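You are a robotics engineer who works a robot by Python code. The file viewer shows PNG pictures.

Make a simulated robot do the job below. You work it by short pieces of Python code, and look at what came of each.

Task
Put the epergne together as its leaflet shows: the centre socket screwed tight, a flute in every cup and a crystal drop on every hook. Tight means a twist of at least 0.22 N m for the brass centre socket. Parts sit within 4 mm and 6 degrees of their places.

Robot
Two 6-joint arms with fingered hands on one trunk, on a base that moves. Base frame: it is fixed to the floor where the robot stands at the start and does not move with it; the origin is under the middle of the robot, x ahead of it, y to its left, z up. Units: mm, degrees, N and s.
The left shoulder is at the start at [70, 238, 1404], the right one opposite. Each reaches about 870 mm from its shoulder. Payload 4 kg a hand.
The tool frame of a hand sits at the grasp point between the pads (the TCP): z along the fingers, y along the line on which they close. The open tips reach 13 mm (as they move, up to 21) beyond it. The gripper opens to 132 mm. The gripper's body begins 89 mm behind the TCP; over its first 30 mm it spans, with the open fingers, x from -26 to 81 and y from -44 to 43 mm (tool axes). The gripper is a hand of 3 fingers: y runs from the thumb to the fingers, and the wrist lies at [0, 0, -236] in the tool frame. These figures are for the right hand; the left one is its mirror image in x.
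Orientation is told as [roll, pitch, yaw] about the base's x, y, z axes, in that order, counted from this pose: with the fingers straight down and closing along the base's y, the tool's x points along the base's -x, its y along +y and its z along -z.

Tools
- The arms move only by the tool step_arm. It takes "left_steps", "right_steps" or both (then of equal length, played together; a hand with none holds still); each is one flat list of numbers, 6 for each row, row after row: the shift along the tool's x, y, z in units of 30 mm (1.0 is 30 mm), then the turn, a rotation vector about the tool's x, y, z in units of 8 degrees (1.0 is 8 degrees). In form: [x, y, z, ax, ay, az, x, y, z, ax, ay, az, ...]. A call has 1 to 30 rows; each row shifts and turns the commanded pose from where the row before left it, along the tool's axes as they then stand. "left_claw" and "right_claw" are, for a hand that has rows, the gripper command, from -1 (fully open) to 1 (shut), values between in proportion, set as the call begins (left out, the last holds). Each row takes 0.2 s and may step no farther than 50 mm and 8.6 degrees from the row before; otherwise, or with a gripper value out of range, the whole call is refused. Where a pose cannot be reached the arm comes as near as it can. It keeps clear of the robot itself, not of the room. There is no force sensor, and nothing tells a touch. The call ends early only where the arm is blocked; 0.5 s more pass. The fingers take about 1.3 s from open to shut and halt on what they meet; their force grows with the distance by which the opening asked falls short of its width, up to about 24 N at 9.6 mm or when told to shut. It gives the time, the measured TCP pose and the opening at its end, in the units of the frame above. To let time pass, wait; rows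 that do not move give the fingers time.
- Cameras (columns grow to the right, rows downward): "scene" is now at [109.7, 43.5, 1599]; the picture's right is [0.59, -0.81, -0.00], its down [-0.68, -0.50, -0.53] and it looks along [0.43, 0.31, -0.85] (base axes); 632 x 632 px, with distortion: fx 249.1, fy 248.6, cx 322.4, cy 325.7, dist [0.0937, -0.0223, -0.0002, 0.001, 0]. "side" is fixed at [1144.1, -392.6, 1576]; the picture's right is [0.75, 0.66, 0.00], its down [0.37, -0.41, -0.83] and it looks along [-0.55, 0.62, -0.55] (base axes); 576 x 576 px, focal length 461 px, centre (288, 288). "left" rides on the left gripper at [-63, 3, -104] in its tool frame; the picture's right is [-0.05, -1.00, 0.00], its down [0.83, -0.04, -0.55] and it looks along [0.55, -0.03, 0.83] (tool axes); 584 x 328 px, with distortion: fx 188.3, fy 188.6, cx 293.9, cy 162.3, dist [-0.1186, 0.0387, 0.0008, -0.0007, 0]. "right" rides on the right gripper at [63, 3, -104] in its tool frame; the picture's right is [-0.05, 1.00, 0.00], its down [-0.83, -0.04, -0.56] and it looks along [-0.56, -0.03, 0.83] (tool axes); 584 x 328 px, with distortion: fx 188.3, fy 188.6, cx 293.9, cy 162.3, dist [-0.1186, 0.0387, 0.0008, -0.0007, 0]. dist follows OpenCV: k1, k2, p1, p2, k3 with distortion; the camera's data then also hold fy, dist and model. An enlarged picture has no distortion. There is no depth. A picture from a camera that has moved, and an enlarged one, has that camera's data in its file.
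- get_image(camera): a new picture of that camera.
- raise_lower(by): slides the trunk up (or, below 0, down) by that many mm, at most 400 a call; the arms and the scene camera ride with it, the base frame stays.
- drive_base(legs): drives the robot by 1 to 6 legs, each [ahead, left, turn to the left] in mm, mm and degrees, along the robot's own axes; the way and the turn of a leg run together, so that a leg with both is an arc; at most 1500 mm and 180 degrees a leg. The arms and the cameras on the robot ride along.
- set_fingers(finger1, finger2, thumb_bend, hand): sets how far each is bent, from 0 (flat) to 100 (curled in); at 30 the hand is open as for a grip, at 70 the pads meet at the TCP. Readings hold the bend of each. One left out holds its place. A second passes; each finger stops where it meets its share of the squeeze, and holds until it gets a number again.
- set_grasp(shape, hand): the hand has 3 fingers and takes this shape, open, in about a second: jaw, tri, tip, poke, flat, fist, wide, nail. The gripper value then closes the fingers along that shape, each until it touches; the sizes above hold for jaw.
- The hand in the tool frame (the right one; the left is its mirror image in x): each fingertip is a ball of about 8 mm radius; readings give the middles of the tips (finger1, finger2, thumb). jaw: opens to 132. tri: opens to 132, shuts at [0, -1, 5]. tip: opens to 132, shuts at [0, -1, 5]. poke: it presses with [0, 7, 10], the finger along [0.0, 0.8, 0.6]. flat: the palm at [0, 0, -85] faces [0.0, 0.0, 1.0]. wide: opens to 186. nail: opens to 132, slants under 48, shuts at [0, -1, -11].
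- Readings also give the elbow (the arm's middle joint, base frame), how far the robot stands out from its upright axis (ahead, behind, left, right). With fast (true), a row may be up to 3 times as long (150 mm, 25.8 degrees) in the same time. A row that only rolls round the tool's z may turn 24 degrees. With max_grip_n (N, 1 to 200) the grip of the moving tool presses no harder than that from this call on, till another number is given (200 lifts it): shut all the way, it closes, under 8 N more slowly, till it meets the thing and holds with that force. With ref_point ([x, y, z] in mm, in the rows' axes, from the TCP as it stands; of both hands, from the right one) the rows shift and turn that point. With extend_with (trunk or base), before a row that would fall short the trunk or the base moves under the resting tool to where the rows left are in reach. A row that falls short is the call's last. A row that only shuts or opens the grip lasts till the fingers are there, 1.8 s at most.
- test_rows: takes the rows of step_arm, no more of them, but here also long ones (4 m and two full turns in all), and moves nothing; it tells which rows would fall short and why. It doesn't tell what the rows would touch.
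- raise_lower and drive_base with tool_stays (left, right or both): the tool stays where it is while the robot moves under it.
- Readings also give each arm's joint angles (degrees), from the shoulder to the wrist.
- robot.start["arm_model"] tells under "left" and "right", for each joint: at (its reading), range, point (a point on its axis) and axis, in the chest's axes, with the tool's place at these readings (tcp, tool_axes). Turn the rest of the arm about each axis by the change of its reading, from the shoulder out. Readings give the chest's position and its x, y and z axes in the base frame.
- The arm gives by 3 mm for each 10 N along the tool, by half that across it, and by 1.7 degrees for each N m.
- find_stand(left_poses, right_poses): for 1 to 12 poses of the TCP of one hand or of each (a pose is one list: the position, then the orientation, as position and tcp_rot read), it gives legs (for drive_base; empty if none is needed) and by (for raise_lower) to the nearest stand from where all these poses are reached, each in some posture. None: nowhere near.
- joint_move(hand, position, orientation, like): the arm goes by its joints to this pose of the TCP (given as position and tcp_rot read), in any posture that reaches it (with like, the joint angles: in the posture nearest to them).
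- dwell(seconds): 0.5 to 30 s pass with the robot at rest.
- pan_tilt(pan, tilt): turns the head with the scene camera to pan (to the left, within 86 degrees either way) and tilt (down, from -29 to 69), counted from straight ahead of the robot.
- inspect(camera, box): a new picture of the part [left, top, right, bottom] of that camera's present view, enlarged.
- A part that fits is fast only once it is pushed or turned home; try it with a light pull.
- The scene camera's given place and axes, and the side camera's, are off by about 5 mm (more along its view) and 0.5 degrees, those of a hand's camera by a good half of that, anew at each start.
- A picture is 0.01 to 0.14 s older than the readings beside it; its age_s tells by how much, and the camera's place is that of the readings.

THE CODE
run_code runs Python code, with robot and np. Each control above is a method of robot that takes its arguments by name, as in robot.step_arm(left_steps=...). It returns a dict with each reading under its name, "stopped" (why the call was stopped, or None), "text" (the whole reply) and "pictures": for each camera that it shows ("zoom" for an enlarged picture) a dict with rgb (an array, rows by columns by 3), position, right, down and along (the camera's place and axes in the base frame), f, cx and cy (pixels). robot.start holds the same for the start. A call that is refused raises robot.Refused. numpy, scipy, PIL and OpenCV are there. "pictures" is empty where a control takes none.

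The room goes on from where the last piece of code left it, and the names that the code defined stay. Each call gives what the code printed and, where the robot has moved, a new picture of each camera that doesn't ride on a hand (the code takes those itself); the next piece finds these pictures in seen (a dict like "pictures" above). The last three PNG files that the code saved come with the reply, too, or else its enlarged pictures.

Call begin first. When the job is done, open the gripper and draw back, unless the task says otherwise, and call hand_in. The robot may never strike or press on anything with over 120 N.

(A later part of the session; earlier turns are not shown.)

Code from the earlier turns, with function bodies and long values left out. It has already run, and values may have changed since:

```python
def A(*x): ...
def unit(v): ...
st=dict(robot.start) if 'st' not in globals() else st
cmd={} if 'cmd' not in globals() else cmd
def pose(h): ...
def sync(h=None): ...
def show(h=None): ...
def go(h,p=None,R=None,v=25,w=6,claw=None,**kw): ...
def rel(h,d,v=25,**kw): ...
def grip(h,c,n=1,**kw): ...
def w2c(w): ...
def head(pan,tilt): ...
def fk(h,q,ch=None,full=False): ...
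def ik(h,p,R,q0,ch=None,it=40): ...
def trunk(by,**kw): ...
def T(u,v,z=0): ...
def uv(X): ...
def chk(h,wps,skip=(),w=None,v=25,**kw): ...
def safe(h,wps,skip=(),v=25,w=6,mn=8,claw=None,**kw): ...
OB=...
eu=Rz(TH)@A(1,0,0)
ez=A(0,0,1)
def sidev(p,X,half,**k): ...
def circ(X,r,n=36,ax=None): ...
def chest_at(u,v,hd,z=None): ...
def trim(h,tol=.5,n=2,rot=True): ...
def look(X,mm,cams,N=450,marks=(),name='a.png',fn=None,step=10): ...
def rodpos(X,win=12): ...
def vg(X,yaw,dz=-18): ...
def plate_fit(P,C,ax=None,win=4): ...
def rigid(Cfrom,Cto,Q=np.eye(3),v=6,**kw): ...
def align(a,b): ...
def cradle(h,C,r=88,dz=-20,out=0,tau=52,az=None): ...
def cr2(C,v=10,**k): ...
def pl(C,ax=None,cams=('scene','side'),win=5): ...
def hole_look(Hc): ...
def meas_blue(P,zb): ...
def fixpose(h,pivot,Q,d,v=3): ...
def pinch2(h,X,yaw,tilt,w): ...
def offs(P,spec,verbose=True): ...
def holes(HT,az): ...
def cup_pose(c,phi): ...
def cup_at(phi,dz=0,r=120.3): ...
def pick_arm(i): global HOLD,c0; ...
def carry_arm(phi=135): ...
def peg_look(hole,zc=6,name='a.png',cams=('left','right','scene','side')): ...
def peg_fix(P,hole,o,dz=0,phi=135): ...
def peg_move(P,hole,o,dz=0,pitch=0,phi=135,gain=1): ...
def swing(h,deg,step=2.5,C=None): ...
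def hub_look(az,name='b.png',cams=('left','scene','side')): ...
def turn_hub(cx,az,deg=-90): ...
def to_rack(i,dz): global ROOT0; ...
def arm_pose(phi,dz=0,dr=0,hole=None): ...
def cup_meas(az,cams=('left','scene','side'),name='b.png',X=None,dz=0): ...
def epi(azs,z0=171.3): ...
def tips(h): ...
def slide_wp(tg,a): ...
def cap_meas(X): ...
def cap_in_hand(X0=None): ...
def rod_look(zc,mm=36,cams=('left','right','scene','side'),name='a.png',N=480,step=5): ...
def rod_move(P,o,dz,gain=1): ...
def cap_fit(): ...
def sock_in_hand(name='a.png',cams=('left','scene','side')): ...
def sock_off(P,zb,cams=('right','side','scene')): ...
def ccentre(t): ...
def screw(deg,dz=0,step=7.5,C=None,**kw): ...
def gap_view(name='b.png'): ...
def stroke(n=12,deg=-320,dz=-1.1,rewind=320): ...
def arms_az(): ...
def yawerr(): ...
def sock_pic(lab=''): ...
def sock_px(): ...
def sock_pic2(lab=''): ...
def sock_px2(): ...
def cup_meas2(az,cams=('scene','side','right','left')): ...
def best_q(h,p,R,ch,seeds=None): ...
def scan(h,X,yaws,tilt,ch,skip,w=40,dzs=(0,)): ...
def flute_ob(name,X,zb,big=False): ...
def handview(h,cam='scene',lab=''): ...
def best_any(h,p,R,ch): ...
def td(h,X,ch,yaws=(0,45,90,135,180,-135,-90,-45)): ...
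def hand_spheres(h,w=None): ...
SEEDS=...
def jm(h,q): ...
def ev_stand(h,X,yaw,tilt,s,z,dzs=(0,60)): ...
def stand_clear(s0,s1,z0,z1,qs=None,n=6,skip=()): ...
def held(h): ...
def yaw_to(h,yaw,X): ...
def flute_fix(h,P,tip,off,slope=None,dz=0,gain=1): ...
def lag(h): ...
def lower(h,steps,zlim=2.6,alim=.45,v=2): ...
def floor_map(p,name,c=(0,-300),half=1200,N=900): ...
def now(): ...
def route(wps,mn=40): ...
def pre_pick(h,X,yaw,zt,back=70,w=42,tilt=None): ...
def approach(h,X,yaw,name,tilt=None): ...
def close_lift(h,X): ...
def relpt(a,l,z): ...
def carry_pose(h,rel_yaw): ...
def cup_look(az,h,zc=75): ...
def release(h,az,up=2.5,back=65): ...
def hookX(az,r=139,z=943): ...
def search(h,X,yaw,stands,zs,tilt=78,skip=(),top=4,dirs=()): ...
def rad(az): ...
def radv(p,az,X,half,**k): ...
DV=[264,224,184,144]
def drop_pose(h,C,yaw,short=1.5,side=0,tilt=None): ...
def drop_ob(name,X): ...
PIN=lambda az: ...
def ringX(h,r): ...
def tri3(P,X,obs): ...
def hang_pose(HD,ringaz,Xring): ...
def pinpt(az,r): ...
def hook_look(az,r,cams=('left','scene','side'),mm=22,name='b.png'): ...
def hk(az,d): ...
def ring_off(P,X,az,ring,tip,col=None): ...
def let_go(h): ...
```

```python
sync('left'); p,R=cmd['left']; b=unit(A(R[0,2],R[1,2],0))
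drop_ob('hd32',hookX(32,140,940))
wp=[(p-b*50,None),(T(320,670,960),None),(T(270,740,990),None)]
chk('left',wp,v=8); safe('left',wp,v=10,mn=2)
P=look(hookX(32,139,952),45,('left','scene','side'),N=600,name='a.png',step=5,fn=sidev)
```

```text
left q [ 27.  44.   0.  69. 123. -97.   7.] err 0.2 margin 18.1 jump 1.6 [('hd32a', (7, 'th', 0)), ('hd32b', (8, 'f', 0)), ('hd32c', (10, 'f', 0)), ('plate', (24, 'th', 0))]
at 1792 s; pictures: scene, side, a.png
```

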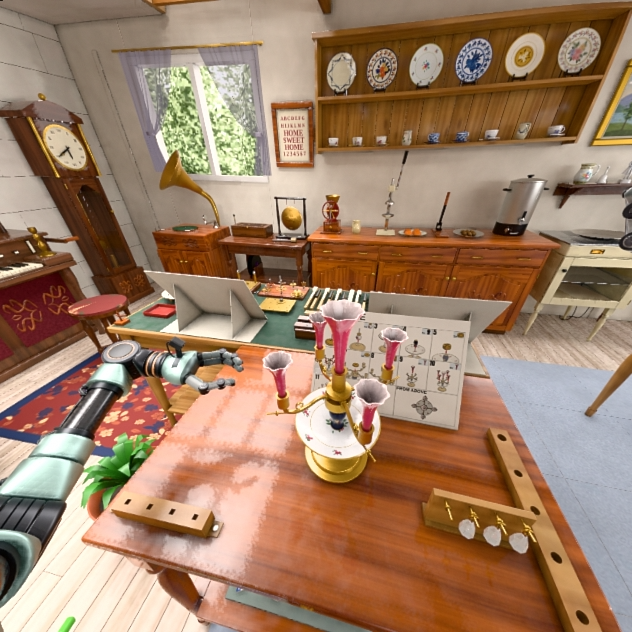

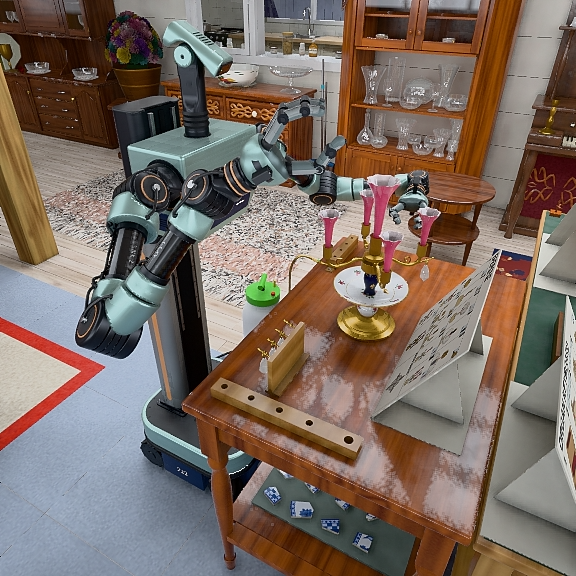

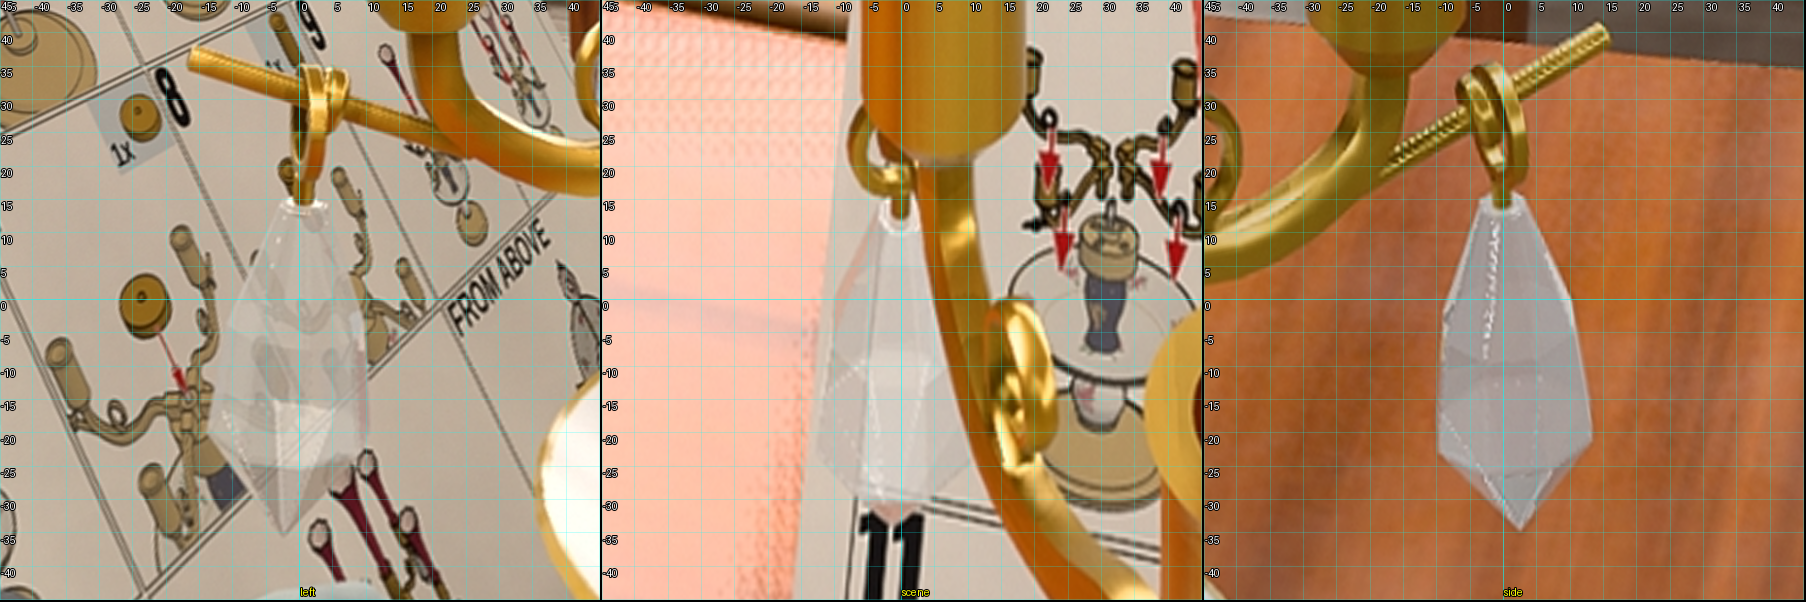

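```python
def to_rack_left(i):
    SA=(-335,-120+DV[i]-264,15); C=T(135.5,DV[i]+.5,839)
    p,R=drop_pose('left',C,-22.5,side=1); b=unit(A(R[0,2],R[1,2],0))
    ch=chest_at(*SA,1296); q=best_q('left',p,R,ch,SEEDS); q2,e=ik('left',p-b*65+ez*50,R,q,ch)
    tg=fk('left',q2); chk('left',[tg]); safe('left',[tg],v=22,mn=45)
    route([(now()[0],SA[1],15),SA],mn=20)
    head(22,52)
    safe('left',[(p-b*60,R)],v=12,mn=15,claw=w2c(29)); trim('left'); show('left')
    X=C+ez*16
    return look(X,45,('left','scene','side'),N=600,name='b.png',fn=sidev,step=5),X
trunk(1296-st['chest position'][2])
route([(-600,415,0)])
P,X=to_rack_left(1)
```

```text
None [-189.9, 258.5, 12.7]
stand [-600.9  414.9   -0.1]
left q [-17.  34.   0.  89. 137. -39. -26.] err 0.0 margin 22.0 jump 7.5 [('table', (120, 'f', 10)), ('armrack', (129, 'f', 10)), ('armtab', (146, 'f', 10)), ('fl122_2', (245, 'f', 0))]
None [198.1, -242.1, 27.7]
stand [-333.5 -159.2   14.9]
left [506.3 249.  839.6] [ 41.9 -82.2 -51.8] w 30.3 err [ 0.75  0.96 -0.11] [ 0.19 -0.24  0.04] q [-11.6, 27.6, 0.0, 76.8, 134.7, -46.1, -32.2]
at 1810 s; pictures: scene, side, b.png
```

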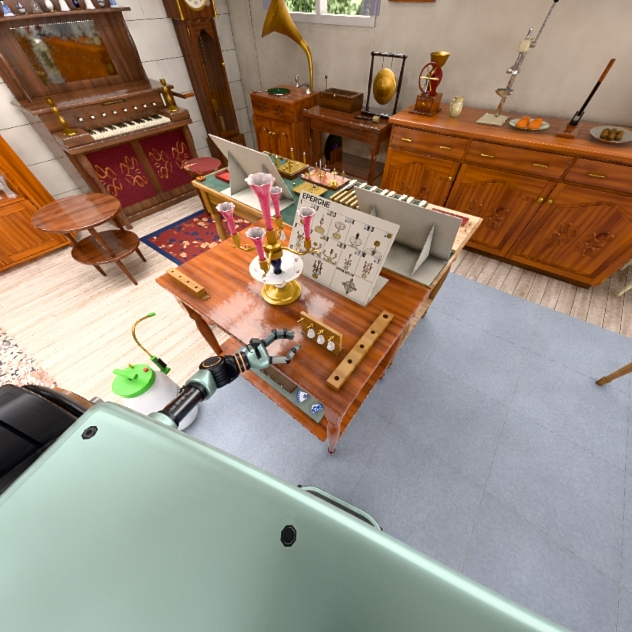

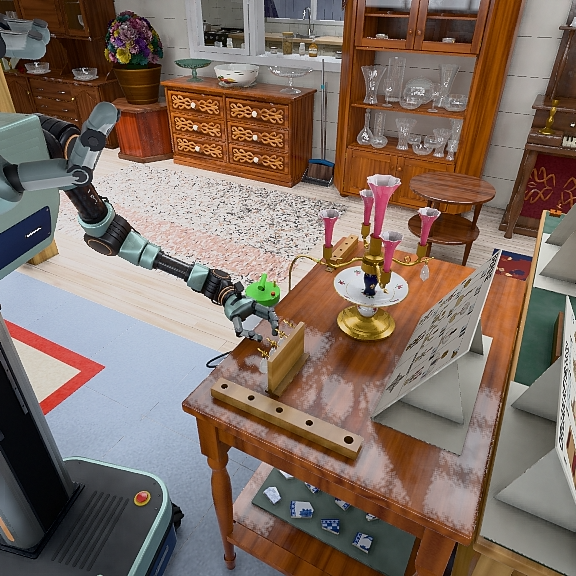

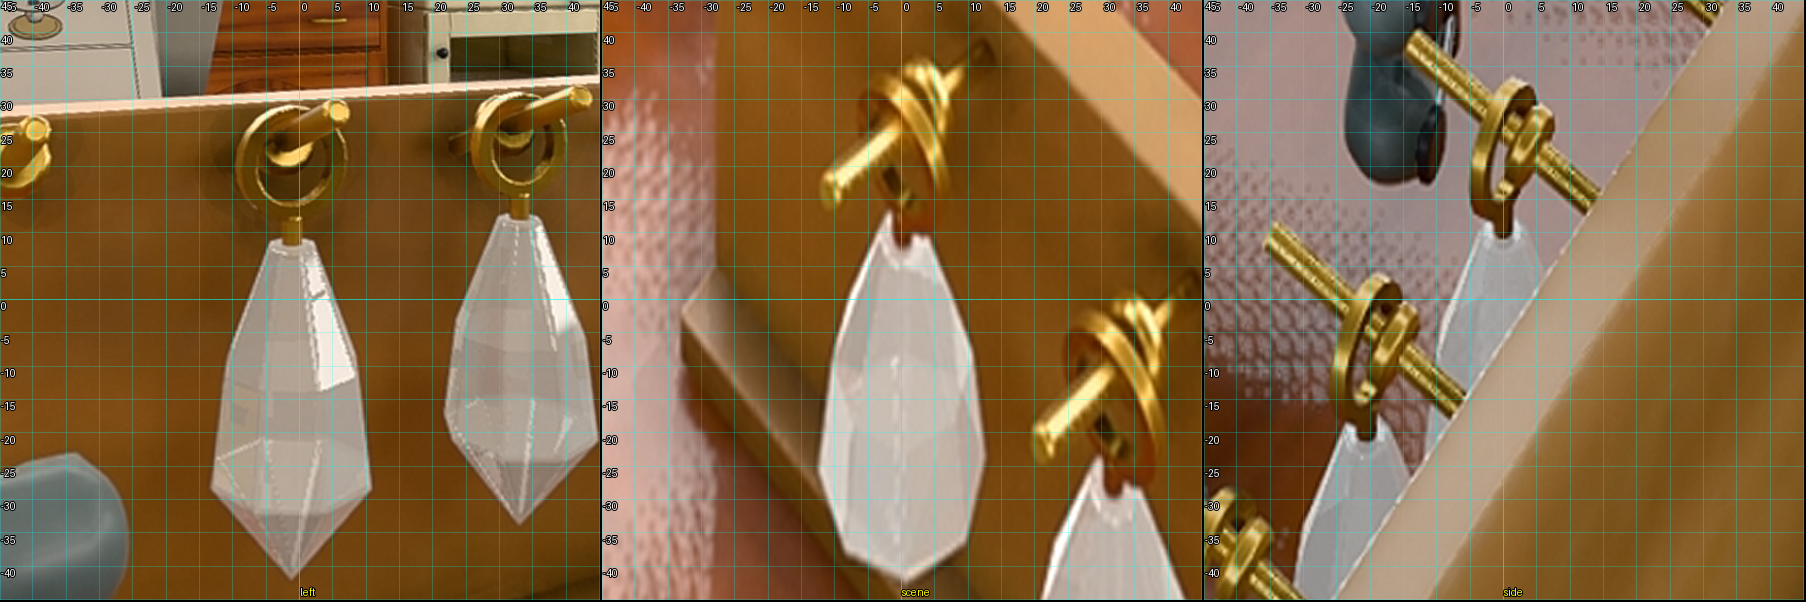

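```python
def near_drop(i,d=0):
    C=T(135.5,DV[i]+.5,839)+d
    p,R=drop_pose('left',C,-22.5,side=1,short=2.3); b=unit(A(R[0,2],R[1,2],0))
    safe('left',[(p-b*15,R)],v=10,mn=3); show('left')
    P=look(C,35,('left','scene'),N=600,name='a.png',marks=list(tips('left')),step=5)
    return C,p,R,b
C,p,R,b=near_drop(1)
```

```text
left [550.  241.5 840.3] [ 41.8 -82.2 -51.7] w 30.3 err [0.88 0.91 0.5 ] [ 0.18 -0.23  0.04] q [-5.7, 22.9, 0.0, 74.2, 126.7, -45.3, -28.2]
at 1812 s; pictures: scene, side, a.png
```

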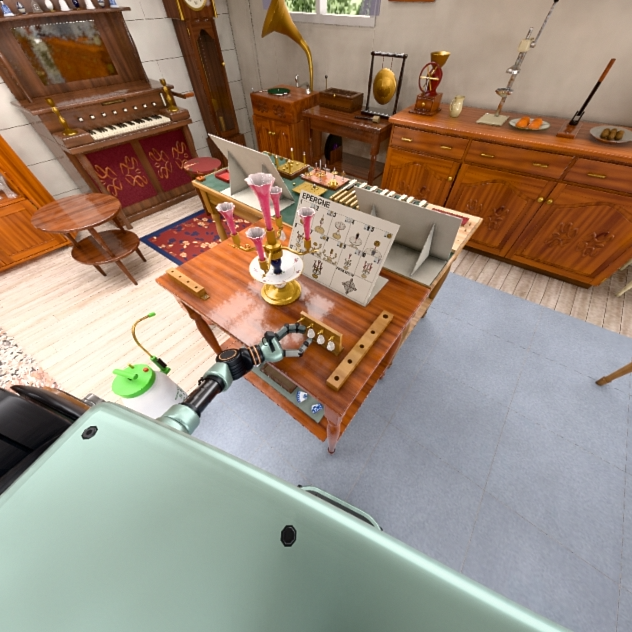

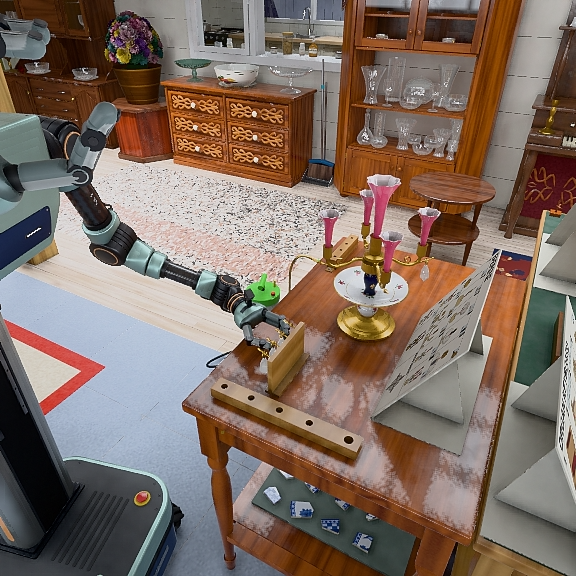

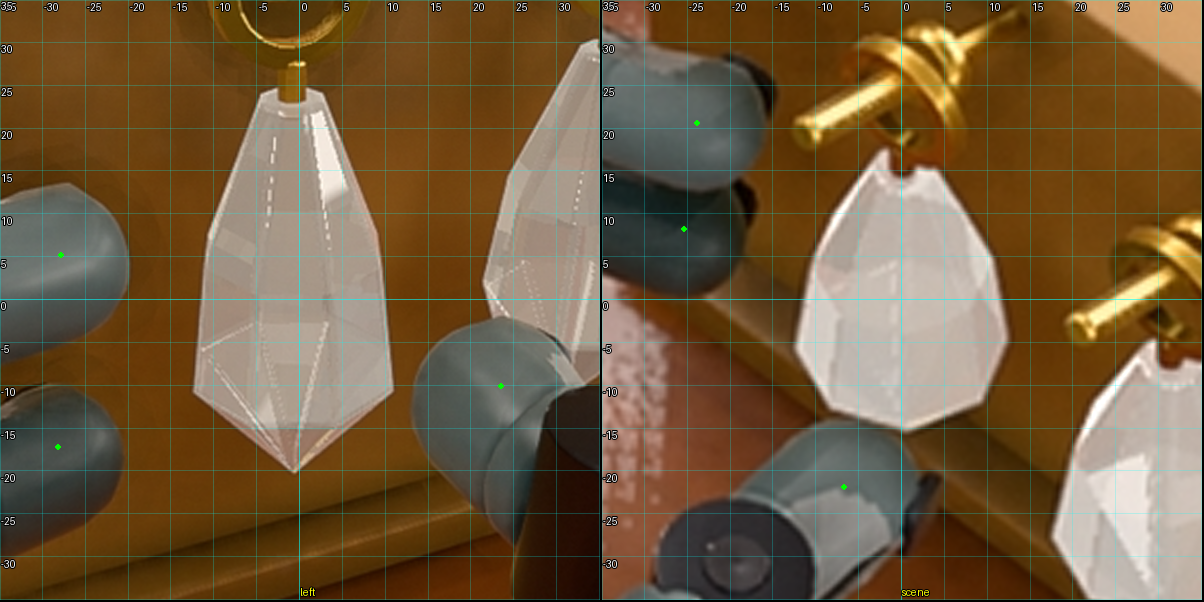

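```python
go('left',p-R[:,1]*1.6-b*8,R,v=4); go('left',p-R[:,1]*1.6-b*.7,R,v=3); show('left'); print([uv(t).round(1) for t in tips('left')])
P=look(C+ez*10,40,('left','scene','side'),N=600,name='b.png',marks=list(tips('left')),step=5)
```

```text
left [562.6 237.6 842.1] [ 41.8 -82.1 -51.8] w 30.3 err [-0.33  0.99  2.44] [ 0.26 -0.17 -0.06] q [-4.4, 21.3, 0.0, 73.9, 124.2, -44.8, -27.1]
[array([142.2, 245.5, 855.1]), array([142.1, 248.4, 831.9]), array([122.9, 205.2, 840.5])]
at 1814 s; pictures: scene, side, b.png
```

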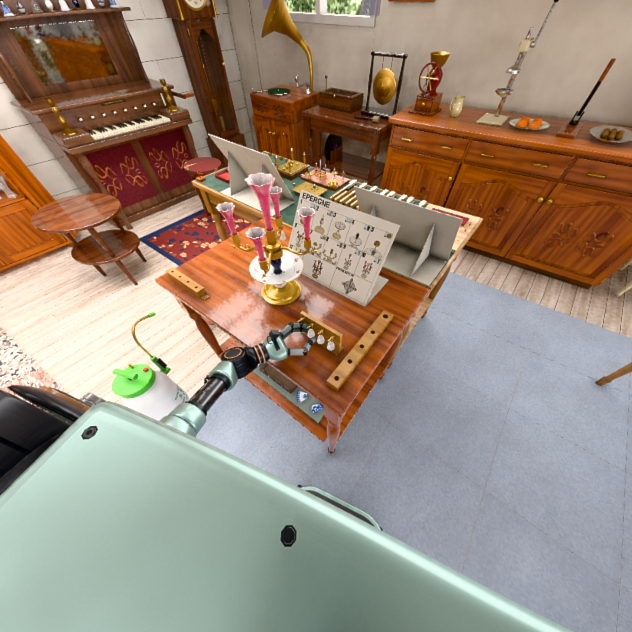

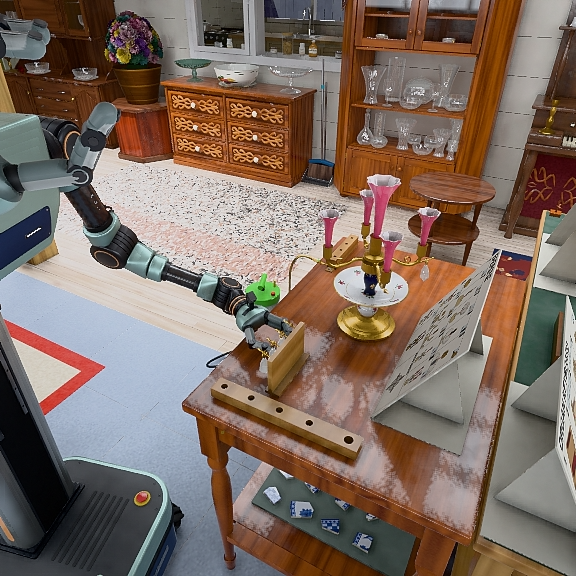

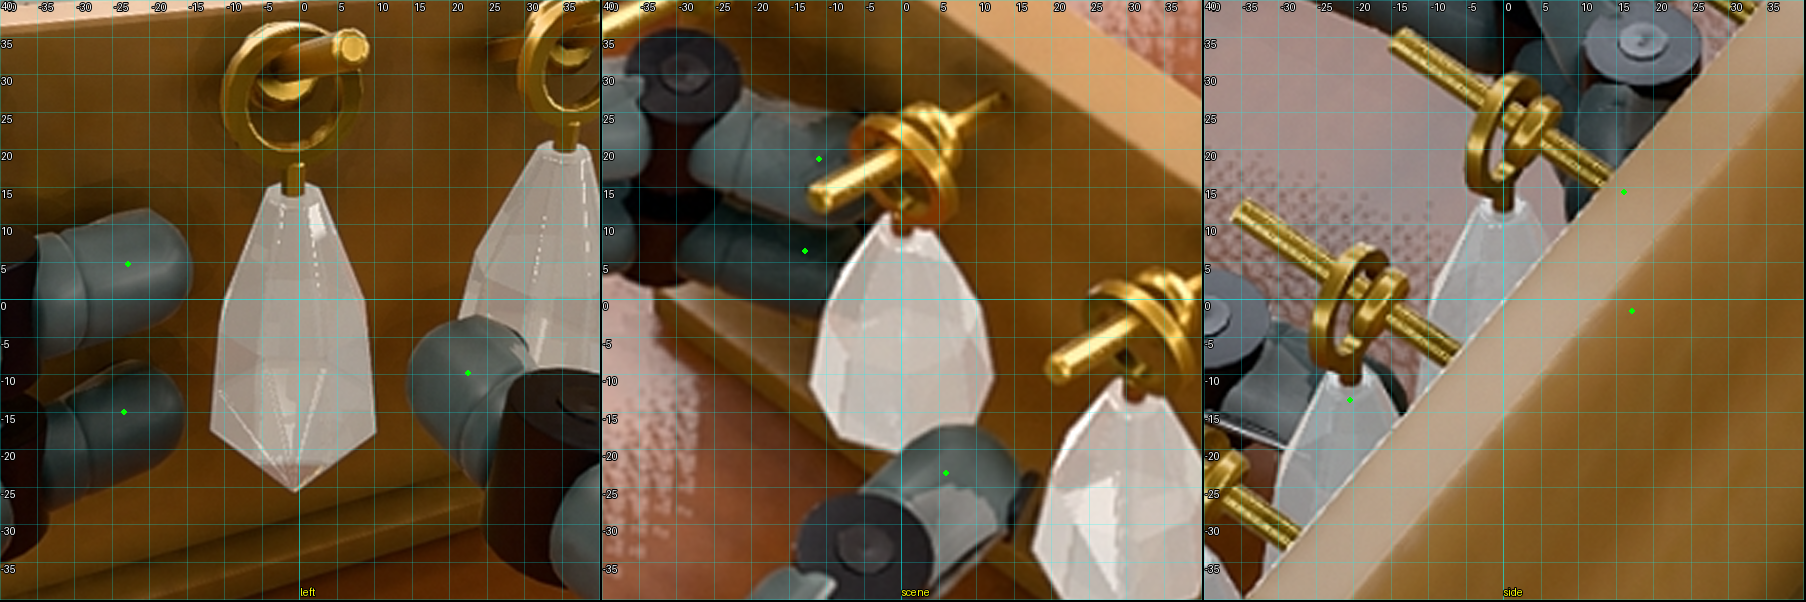

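```python
rel('left',b*.9-ez*.5,v=1)
def close_drop(h):
    grip(h,1,6,max_grip_n=4); print(st[h+'_width'],st[h+'_fingertips'])
    grip(h,1,3,max_grip_n=10); print(st[h+'_width'],st[h+'_fingertips']); show(h)
close_drop('left')
P=look(C+ez*10,40,('left','scene','side'),N=600,name='b.png',marks=list(tips('left')),step=5)
```

```text
18.7 [[-11.6, 15.4, 4.5], [11.7, 16.0, 4.4], [-0.2, -19.5, 4.2]]
18.4 [[-12.1, 13.4, 5.4], [11.7, 16.0, 4.4], [-0.2, -19.5, 4.2]]
left [563.4 238.  841.3] [ 41.9 -82.1 -51.8] w 18.4 err [-0.42  1.54  2.14] [ 0.27 -0.18  0.04] q [-4.1, 21.3, 0.0, 73.5, 124.1, -44.9, -27.0]
at 1817 s; pictures: scene, side, b.png
```

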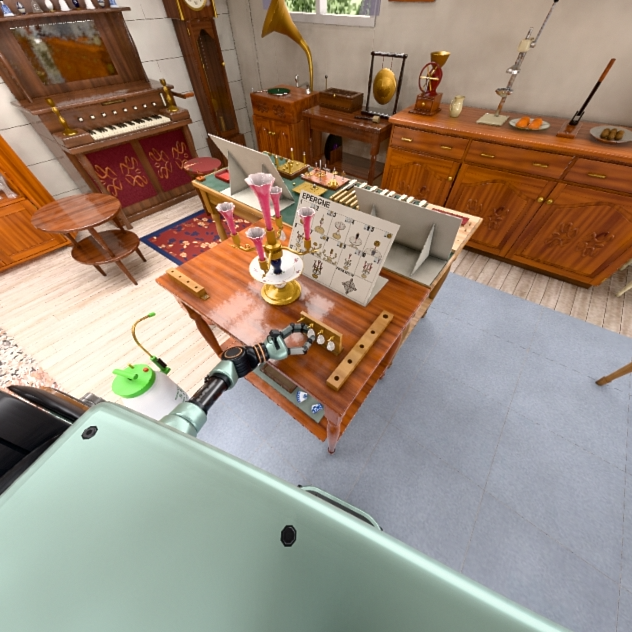

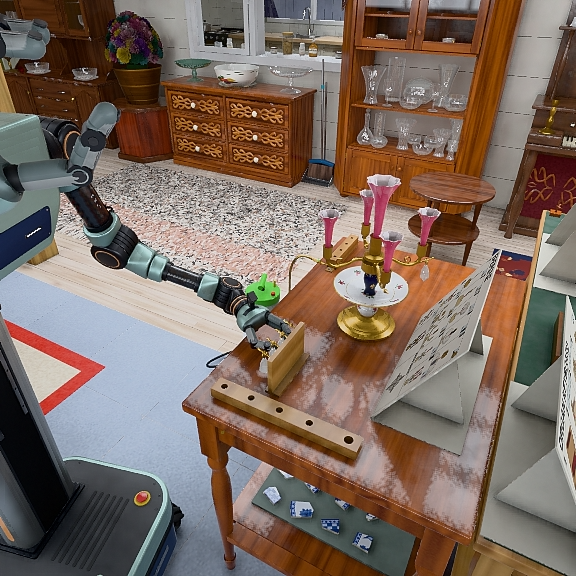

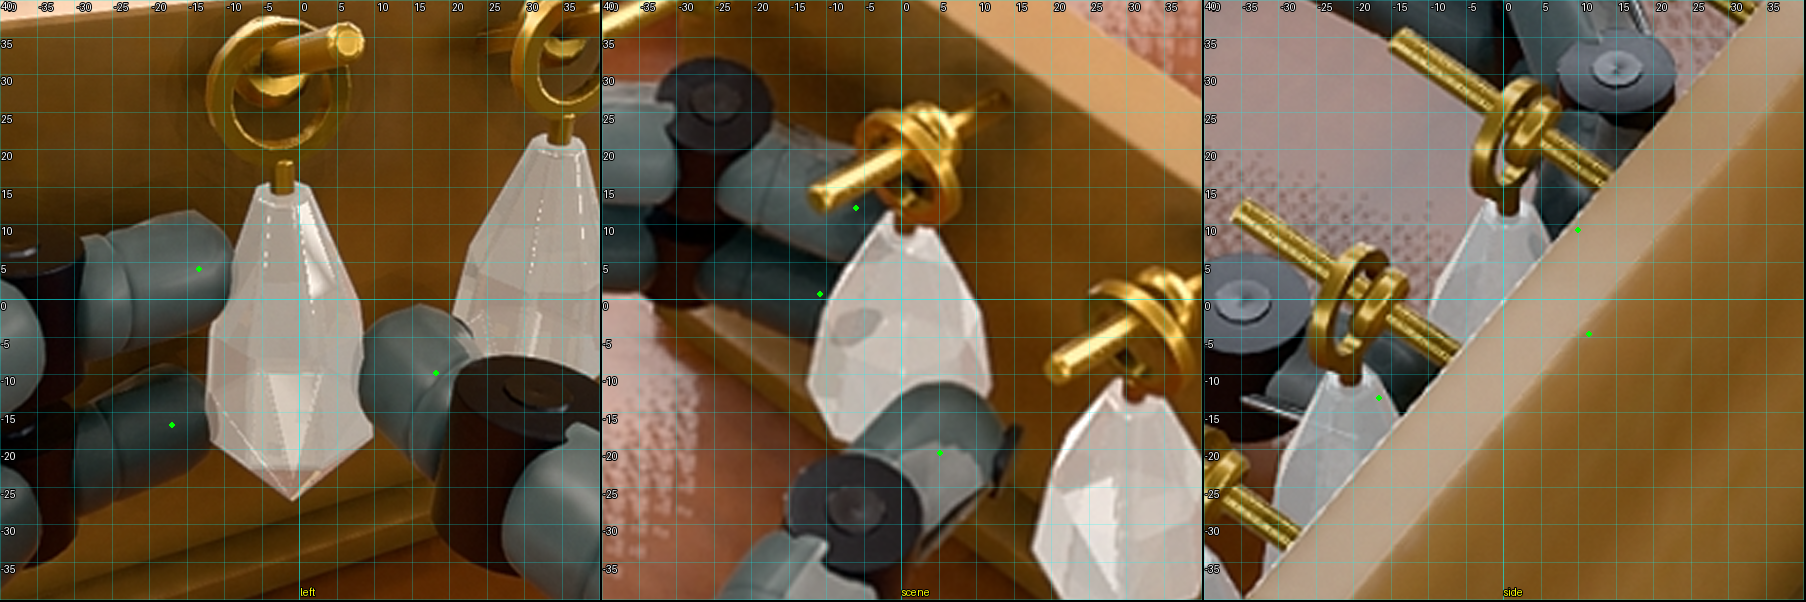

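```python
def unhook_rack(i):
    rel('left',ez*3.5-eu*2,v=2); rel('left',PIN(180)*10+ez*.5,v=3); rel('left',PIN(180)*25+ez*1,v=6); drop_ob('dr%d'%i,None)
    safe('left',[(cmd['left'][0]+ez*70-eu*10,None)],v=12); show('left')
    X=ringX('left',A(-38.4,3.5,4))
    P=look(X-ez*27,42,('left','scene','side'),N=600,name='a.png',step=5)
    P2=look(X,16,('left','scene','side'),N=600,name='b.png',step=5,marks=[circ(X,8.4,ax=eu),circ(X,5.8,ax=eu)])
    return P,P2,X
P,P2,X=unhook_rack(1)
```

```text
left [519.5 227.  926.3] [ 41.5 -82.  -51.6] w 18.3 err [-0.35  0.53  0.75] [ 0.31 -0.07 -0.16] q [-18.4, 34.3, 0.0, 98.9, 129.2, -32.7, -16.5]
at 1823 s; pictures: scene, side, a.png, b.png
```

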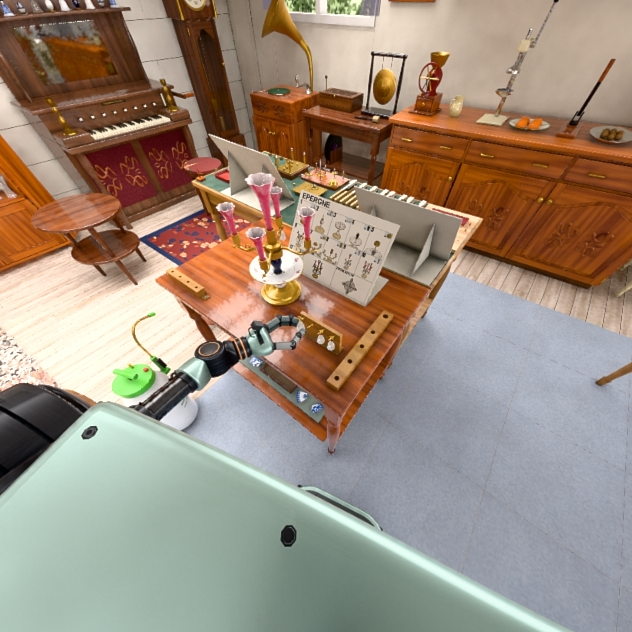

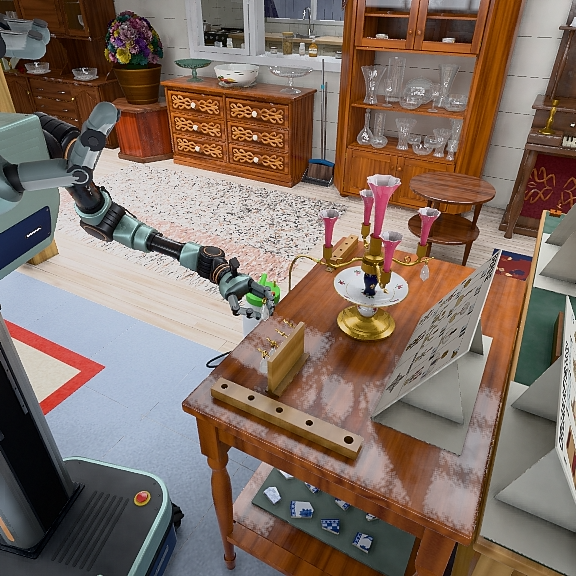

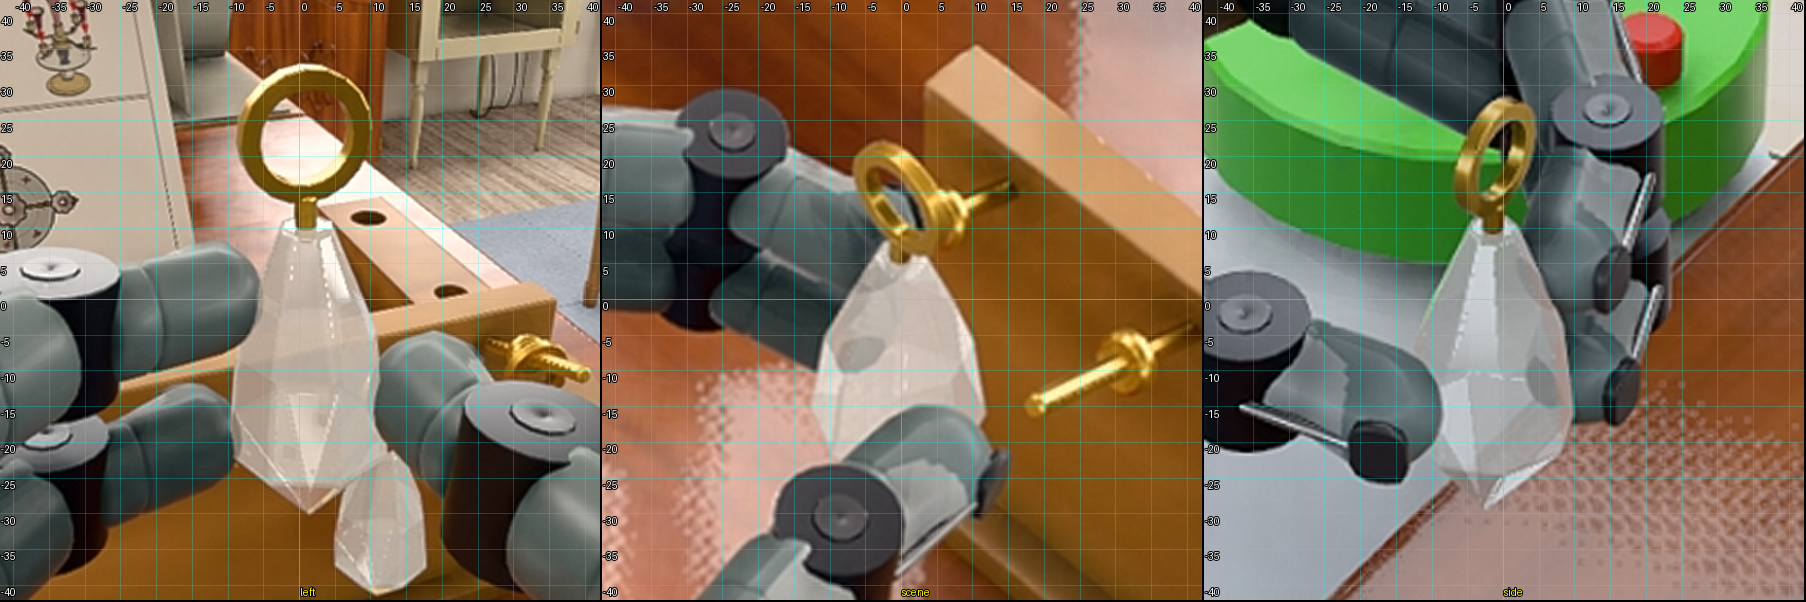

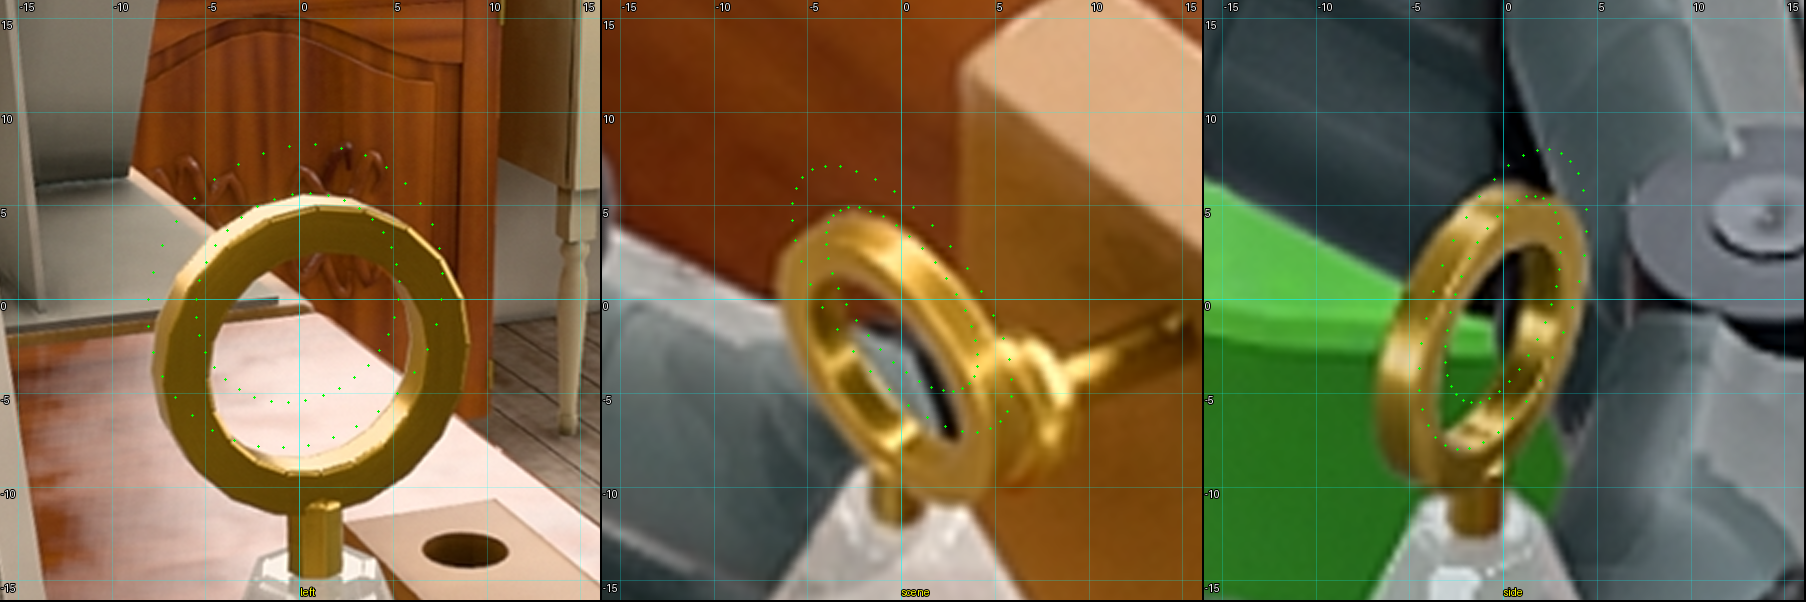

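```python
Xr,res=tri3(P2,X,dict(left=(.6,-3.),scene=(-.6,-3.1),side=(-1.2,-2.))); print(Xr-X,res)
p,R=pose('left'); HD=dict(h='left',ring=R.T@(Xr-p),ax=R.T@rad(-2),up=R.T@ez); print(HD)
route([(-450,now()[1],0)],mn=20)
s=now(); off=T(s[0],s[1],0)-T(-270,410,0)
tg=hang_pose(HD,302,pinpt(122,230)+off); chk('left',[tg]); safe('left',[tg],v=20,mn=30)
route([(-450,410,0),(-275,410,0)]); head(22,45)
tg=hang_pose(HD,302,pinpt(122,166)); chk('left',[tg]); safe('left',[tg],v=10); trim('left'); show('left')
P2,X=hook_look(122,158)
```

```text
[-1.2  -0.61 -2.91] [0.2 0.4 0.2]
{'h': 'left', 'ring': array([-35.48,   2.42,   3.24]), 'ax': array([-0.06,  0.36,  0.93]), 'up': array([-0.99,  0.09, -0.1 ])}
None [82.9, -270.9, 13.3]
stand [-452.2 -161.7    0.5]
left q [-11.  49.   0.  90. 136. -78. -16.] err 0.0 margin 26.3 jump 6.8 [('dr3c', (67, 'f', 0)), ('dr2c', (77, 'f', 0)), ('dr3b', (88, 'f', 0)), ('droprack', (92, 'f', 0))]
None [128.1, 342.8, 13.3]
stand [-272.1  426.7    0.5]
left q [ -2.  32.   0.  89. 117. -80.  -8.] err 0.0 margin 31.6 jump 4.6 [('E1h', (12, 'f', 4)), ('E1cup', (27, 'f', 4)), ('E1b', (33, 'f', 4)), ('fl122_0', (37, 'f', 4))]
left [516.1 640.1 955.9] [  41.7  -82.  -107.8] w 17.7 err [ 0.14  0.55 -1.67] [-0.01 -0.03 -0.  ] q [-2.8, 32.6, 0.0, 89.4, 117.1, -79.3, -7.7]
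at 1836 s; pictures: scene, side, b.png
```

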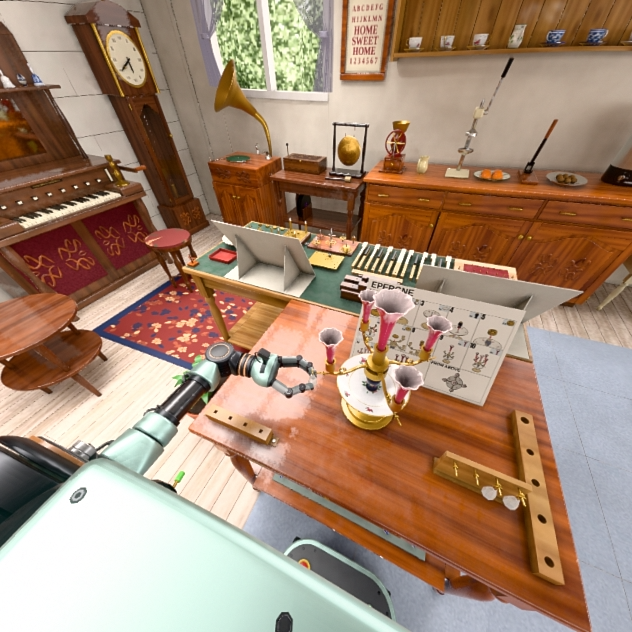

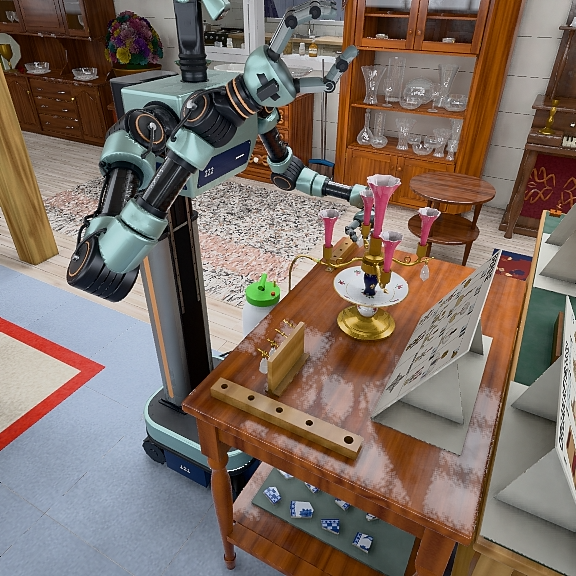

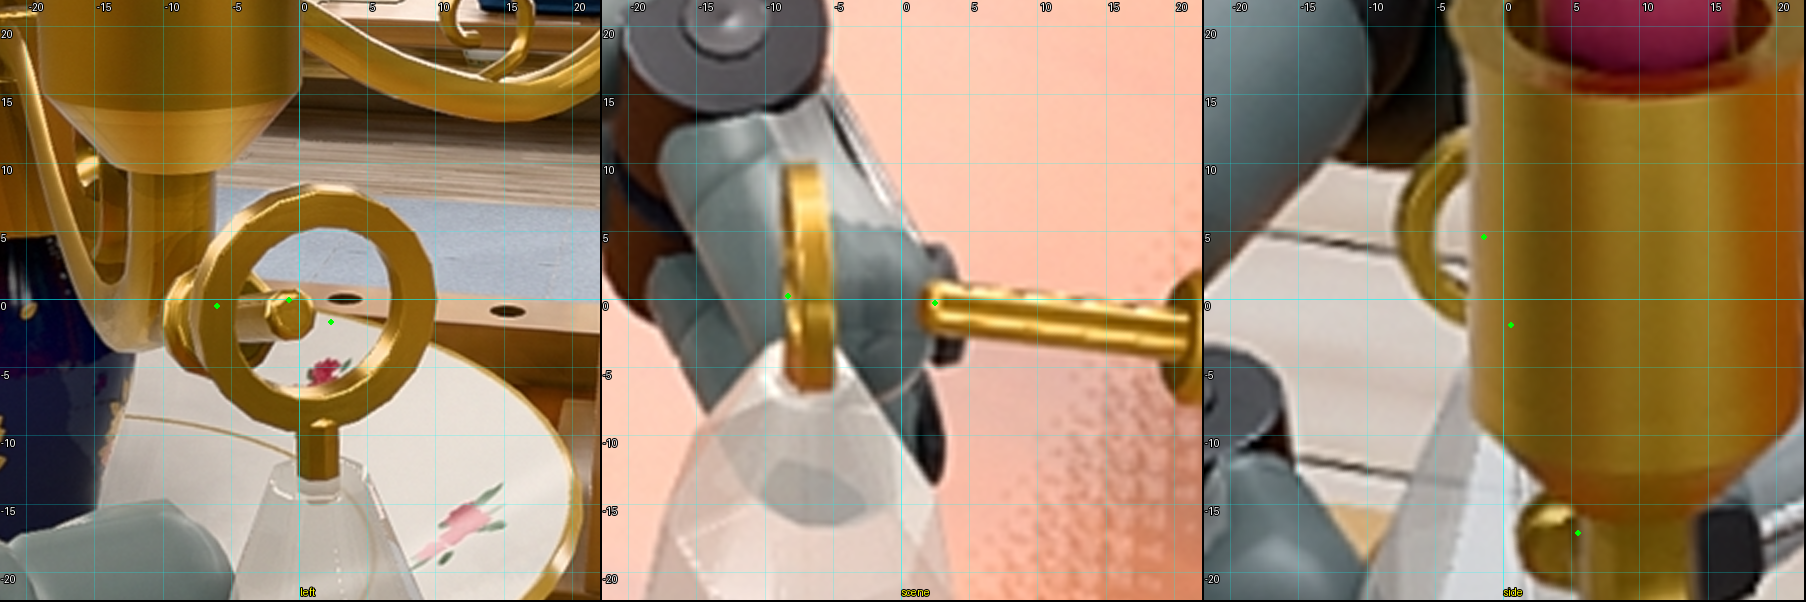

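```python
import inspect as _i
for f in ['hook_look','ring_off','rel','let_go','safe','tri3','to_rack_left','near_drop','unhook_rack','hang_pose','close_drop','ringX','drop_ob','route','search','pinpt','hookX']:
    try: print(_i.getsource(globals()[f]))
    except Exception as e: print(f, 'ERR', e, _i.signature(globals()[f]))
print(HD)
print(pose('left'))
```

```text
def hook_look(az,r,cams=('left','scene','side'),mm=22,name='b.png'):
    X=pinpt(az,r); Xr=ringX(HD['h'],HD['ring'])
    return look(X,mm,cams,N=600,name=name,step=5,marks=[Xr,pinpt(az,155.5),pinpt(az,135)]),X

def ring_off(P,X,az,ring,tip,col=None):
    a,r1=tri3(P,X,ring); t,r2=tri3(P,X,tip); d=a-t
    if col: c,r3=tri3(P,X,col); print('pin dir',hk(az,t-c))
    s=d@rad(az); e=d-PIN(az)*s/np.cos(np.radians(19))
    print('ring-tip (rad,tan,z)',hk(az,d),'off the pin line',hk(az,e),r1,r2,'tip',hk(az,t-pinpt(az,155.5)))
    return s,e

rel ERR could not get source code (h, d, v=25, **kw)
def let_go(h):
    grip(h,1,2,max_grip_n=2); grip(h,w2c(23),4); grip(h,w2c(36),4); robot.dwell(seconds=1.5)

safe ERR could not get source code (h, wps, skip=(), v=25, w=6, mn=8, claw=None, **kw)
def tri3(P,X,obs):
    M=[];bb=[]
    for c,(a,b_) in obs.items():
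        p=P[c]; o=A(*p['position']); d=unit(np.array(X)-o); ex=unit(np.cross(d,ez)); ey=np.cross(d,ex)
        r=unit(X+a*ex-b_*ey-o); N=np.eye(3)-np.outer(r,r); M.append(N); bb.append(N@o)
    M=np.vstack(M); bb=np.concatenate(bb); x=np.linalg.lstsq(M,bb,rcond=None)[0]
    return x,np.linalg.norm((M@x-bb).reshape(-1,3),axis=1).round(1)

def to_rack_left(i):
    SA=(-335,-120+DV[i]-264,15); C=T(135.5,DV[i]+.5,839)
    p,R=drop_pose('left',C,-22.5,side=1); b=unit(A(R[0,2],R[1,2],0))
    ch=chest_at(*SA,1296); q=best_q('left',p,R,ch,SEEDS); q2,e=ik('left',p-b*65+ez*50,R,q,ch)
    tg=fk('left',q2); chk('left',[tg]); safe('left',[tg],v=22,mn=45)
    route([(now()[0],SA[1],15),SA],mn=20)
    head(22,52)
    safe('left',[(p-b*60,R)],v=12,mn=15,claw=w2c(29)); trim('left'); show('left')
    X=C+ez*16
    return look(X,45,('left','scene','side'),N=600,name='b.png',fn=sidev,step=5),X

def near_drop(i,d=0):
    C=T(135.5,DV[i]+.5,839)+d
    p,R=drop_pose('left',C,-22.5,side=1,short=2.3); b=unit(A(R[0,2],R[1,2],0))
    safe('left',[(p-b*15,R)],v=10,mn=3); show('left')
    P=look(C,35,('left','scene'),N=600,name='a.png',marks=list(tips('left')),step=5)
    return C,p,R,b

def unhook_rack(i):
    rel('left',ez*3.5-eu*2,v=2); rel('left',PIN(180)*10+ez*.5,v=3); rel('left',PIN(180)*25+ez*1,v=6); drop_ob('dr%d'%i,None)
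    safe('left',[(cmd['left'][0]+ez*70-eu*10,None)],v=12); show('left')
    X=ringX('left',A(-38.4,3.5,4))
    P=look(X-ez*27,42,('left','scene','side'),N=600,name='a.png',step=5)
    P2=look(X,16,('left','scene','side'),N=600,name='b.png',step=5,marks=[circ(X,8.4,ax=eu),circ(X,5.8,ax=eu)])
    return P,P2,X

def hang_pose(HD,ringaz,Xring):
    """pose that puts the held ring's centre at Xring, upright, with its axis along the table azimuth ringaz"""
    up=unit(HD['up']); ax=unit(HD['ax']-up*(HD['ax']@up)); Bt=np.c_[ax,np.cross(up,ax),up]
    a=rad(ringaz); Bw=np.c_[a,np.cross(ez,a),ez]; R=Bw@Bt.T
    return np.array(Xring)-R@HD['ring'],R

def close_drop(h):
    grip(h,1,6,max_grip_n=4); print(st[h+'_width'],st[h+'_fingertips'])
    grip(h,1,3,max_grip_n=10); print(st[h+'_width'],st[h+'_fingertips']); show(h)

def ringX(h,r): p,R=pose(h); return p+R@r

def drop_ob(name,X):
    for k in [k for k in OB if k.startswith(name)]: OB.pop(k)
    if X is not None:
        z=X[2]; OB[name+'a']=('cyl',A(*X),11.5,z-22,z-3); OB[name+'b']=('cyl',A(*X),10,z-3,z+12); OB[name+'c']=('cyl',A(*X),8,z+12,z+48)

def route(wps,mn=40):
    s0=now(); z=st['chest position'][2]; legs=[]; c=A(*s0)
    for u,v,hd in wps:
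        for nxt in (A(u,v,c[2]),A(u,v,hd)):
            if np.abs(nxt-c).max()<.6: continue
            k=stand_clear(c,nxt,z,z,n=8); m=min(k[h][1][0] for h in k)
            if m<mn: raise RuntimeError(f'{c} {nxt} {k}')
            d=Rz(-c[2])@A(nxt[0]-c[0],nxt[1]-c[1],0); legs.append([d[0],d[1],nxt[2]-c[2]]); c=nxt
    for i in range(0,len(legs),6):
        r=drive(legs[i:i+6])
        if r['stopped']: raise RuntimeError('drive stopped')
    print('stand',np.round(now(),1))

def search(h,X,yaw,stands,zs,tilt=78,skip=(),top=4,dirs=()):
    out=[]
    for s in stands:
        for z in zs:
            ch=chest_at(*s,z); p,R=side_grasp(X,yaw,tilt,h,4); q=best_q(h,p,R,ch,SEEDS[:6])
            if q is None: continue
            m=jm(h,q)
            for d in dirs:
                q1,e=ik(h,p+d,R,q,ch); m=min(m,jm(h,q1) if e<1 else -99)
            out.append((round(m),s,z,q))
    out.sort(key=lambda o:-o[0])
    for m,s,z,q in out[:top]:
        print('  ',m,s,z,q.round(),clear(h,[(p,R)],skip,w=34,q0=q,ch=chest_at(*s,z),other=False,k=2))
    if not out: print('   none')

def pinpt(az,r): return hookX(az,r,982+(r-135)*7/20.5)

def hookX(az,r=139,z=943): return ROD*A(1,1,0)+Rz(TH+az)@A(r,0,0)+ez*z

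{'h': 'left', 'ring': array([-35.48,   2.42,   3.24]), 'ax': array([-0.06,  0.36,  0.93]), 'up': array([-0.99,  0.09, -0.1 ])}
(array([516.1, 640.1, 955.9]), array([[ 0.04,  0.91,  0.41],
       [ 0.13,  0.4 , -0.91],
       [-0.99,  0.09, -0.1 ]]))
at 1836 s; pictures: none, as the robot has not moved
```

```python
P2,X=hook_look(122,158)
print(OB.keys())
```

```text
dict_keys(['table', 'leaflet', 'leafback', 'leafback2', 'droprack', 'rod', 'foot', 'white', 'armrack', 'armtab', 'dropbase', 'fluterack', 'plate', 'blue', 'hub', 'capE', 'E0cup', 'E0r', 'E0a', 'E0b', 'E0s', 'E0h', 'E1cup', 'E1r', 'E1a', 'E1b', 'E1s', 'E1h', 'E2cup', 'E2r', 'E2a', 'E2b', 'E2s', 'E2h', 'E3cup', 'E3r', 'E3a', 'E3b', 'E3s', 'E3h', 'bigflute_0', 'bigflute_1', 'bigflute_2', 'bigflute_3', 'fl32_0', 'fl32_1', 'fl32_2', 'fl122_0', 'fl122_1', 'fl122_2', 'fl302_0', 'fl302_1', 'fl302_2', 'fl212_0', 'fl212_1', 'fl212_2', 'dr2a', 'dr2b', 'dr2c', 'dr3a', 'dr3b', 'dr3c', 'hd32a', 'hd32b', 'hd32c'])
at 1836 s; pictures: b.png
```

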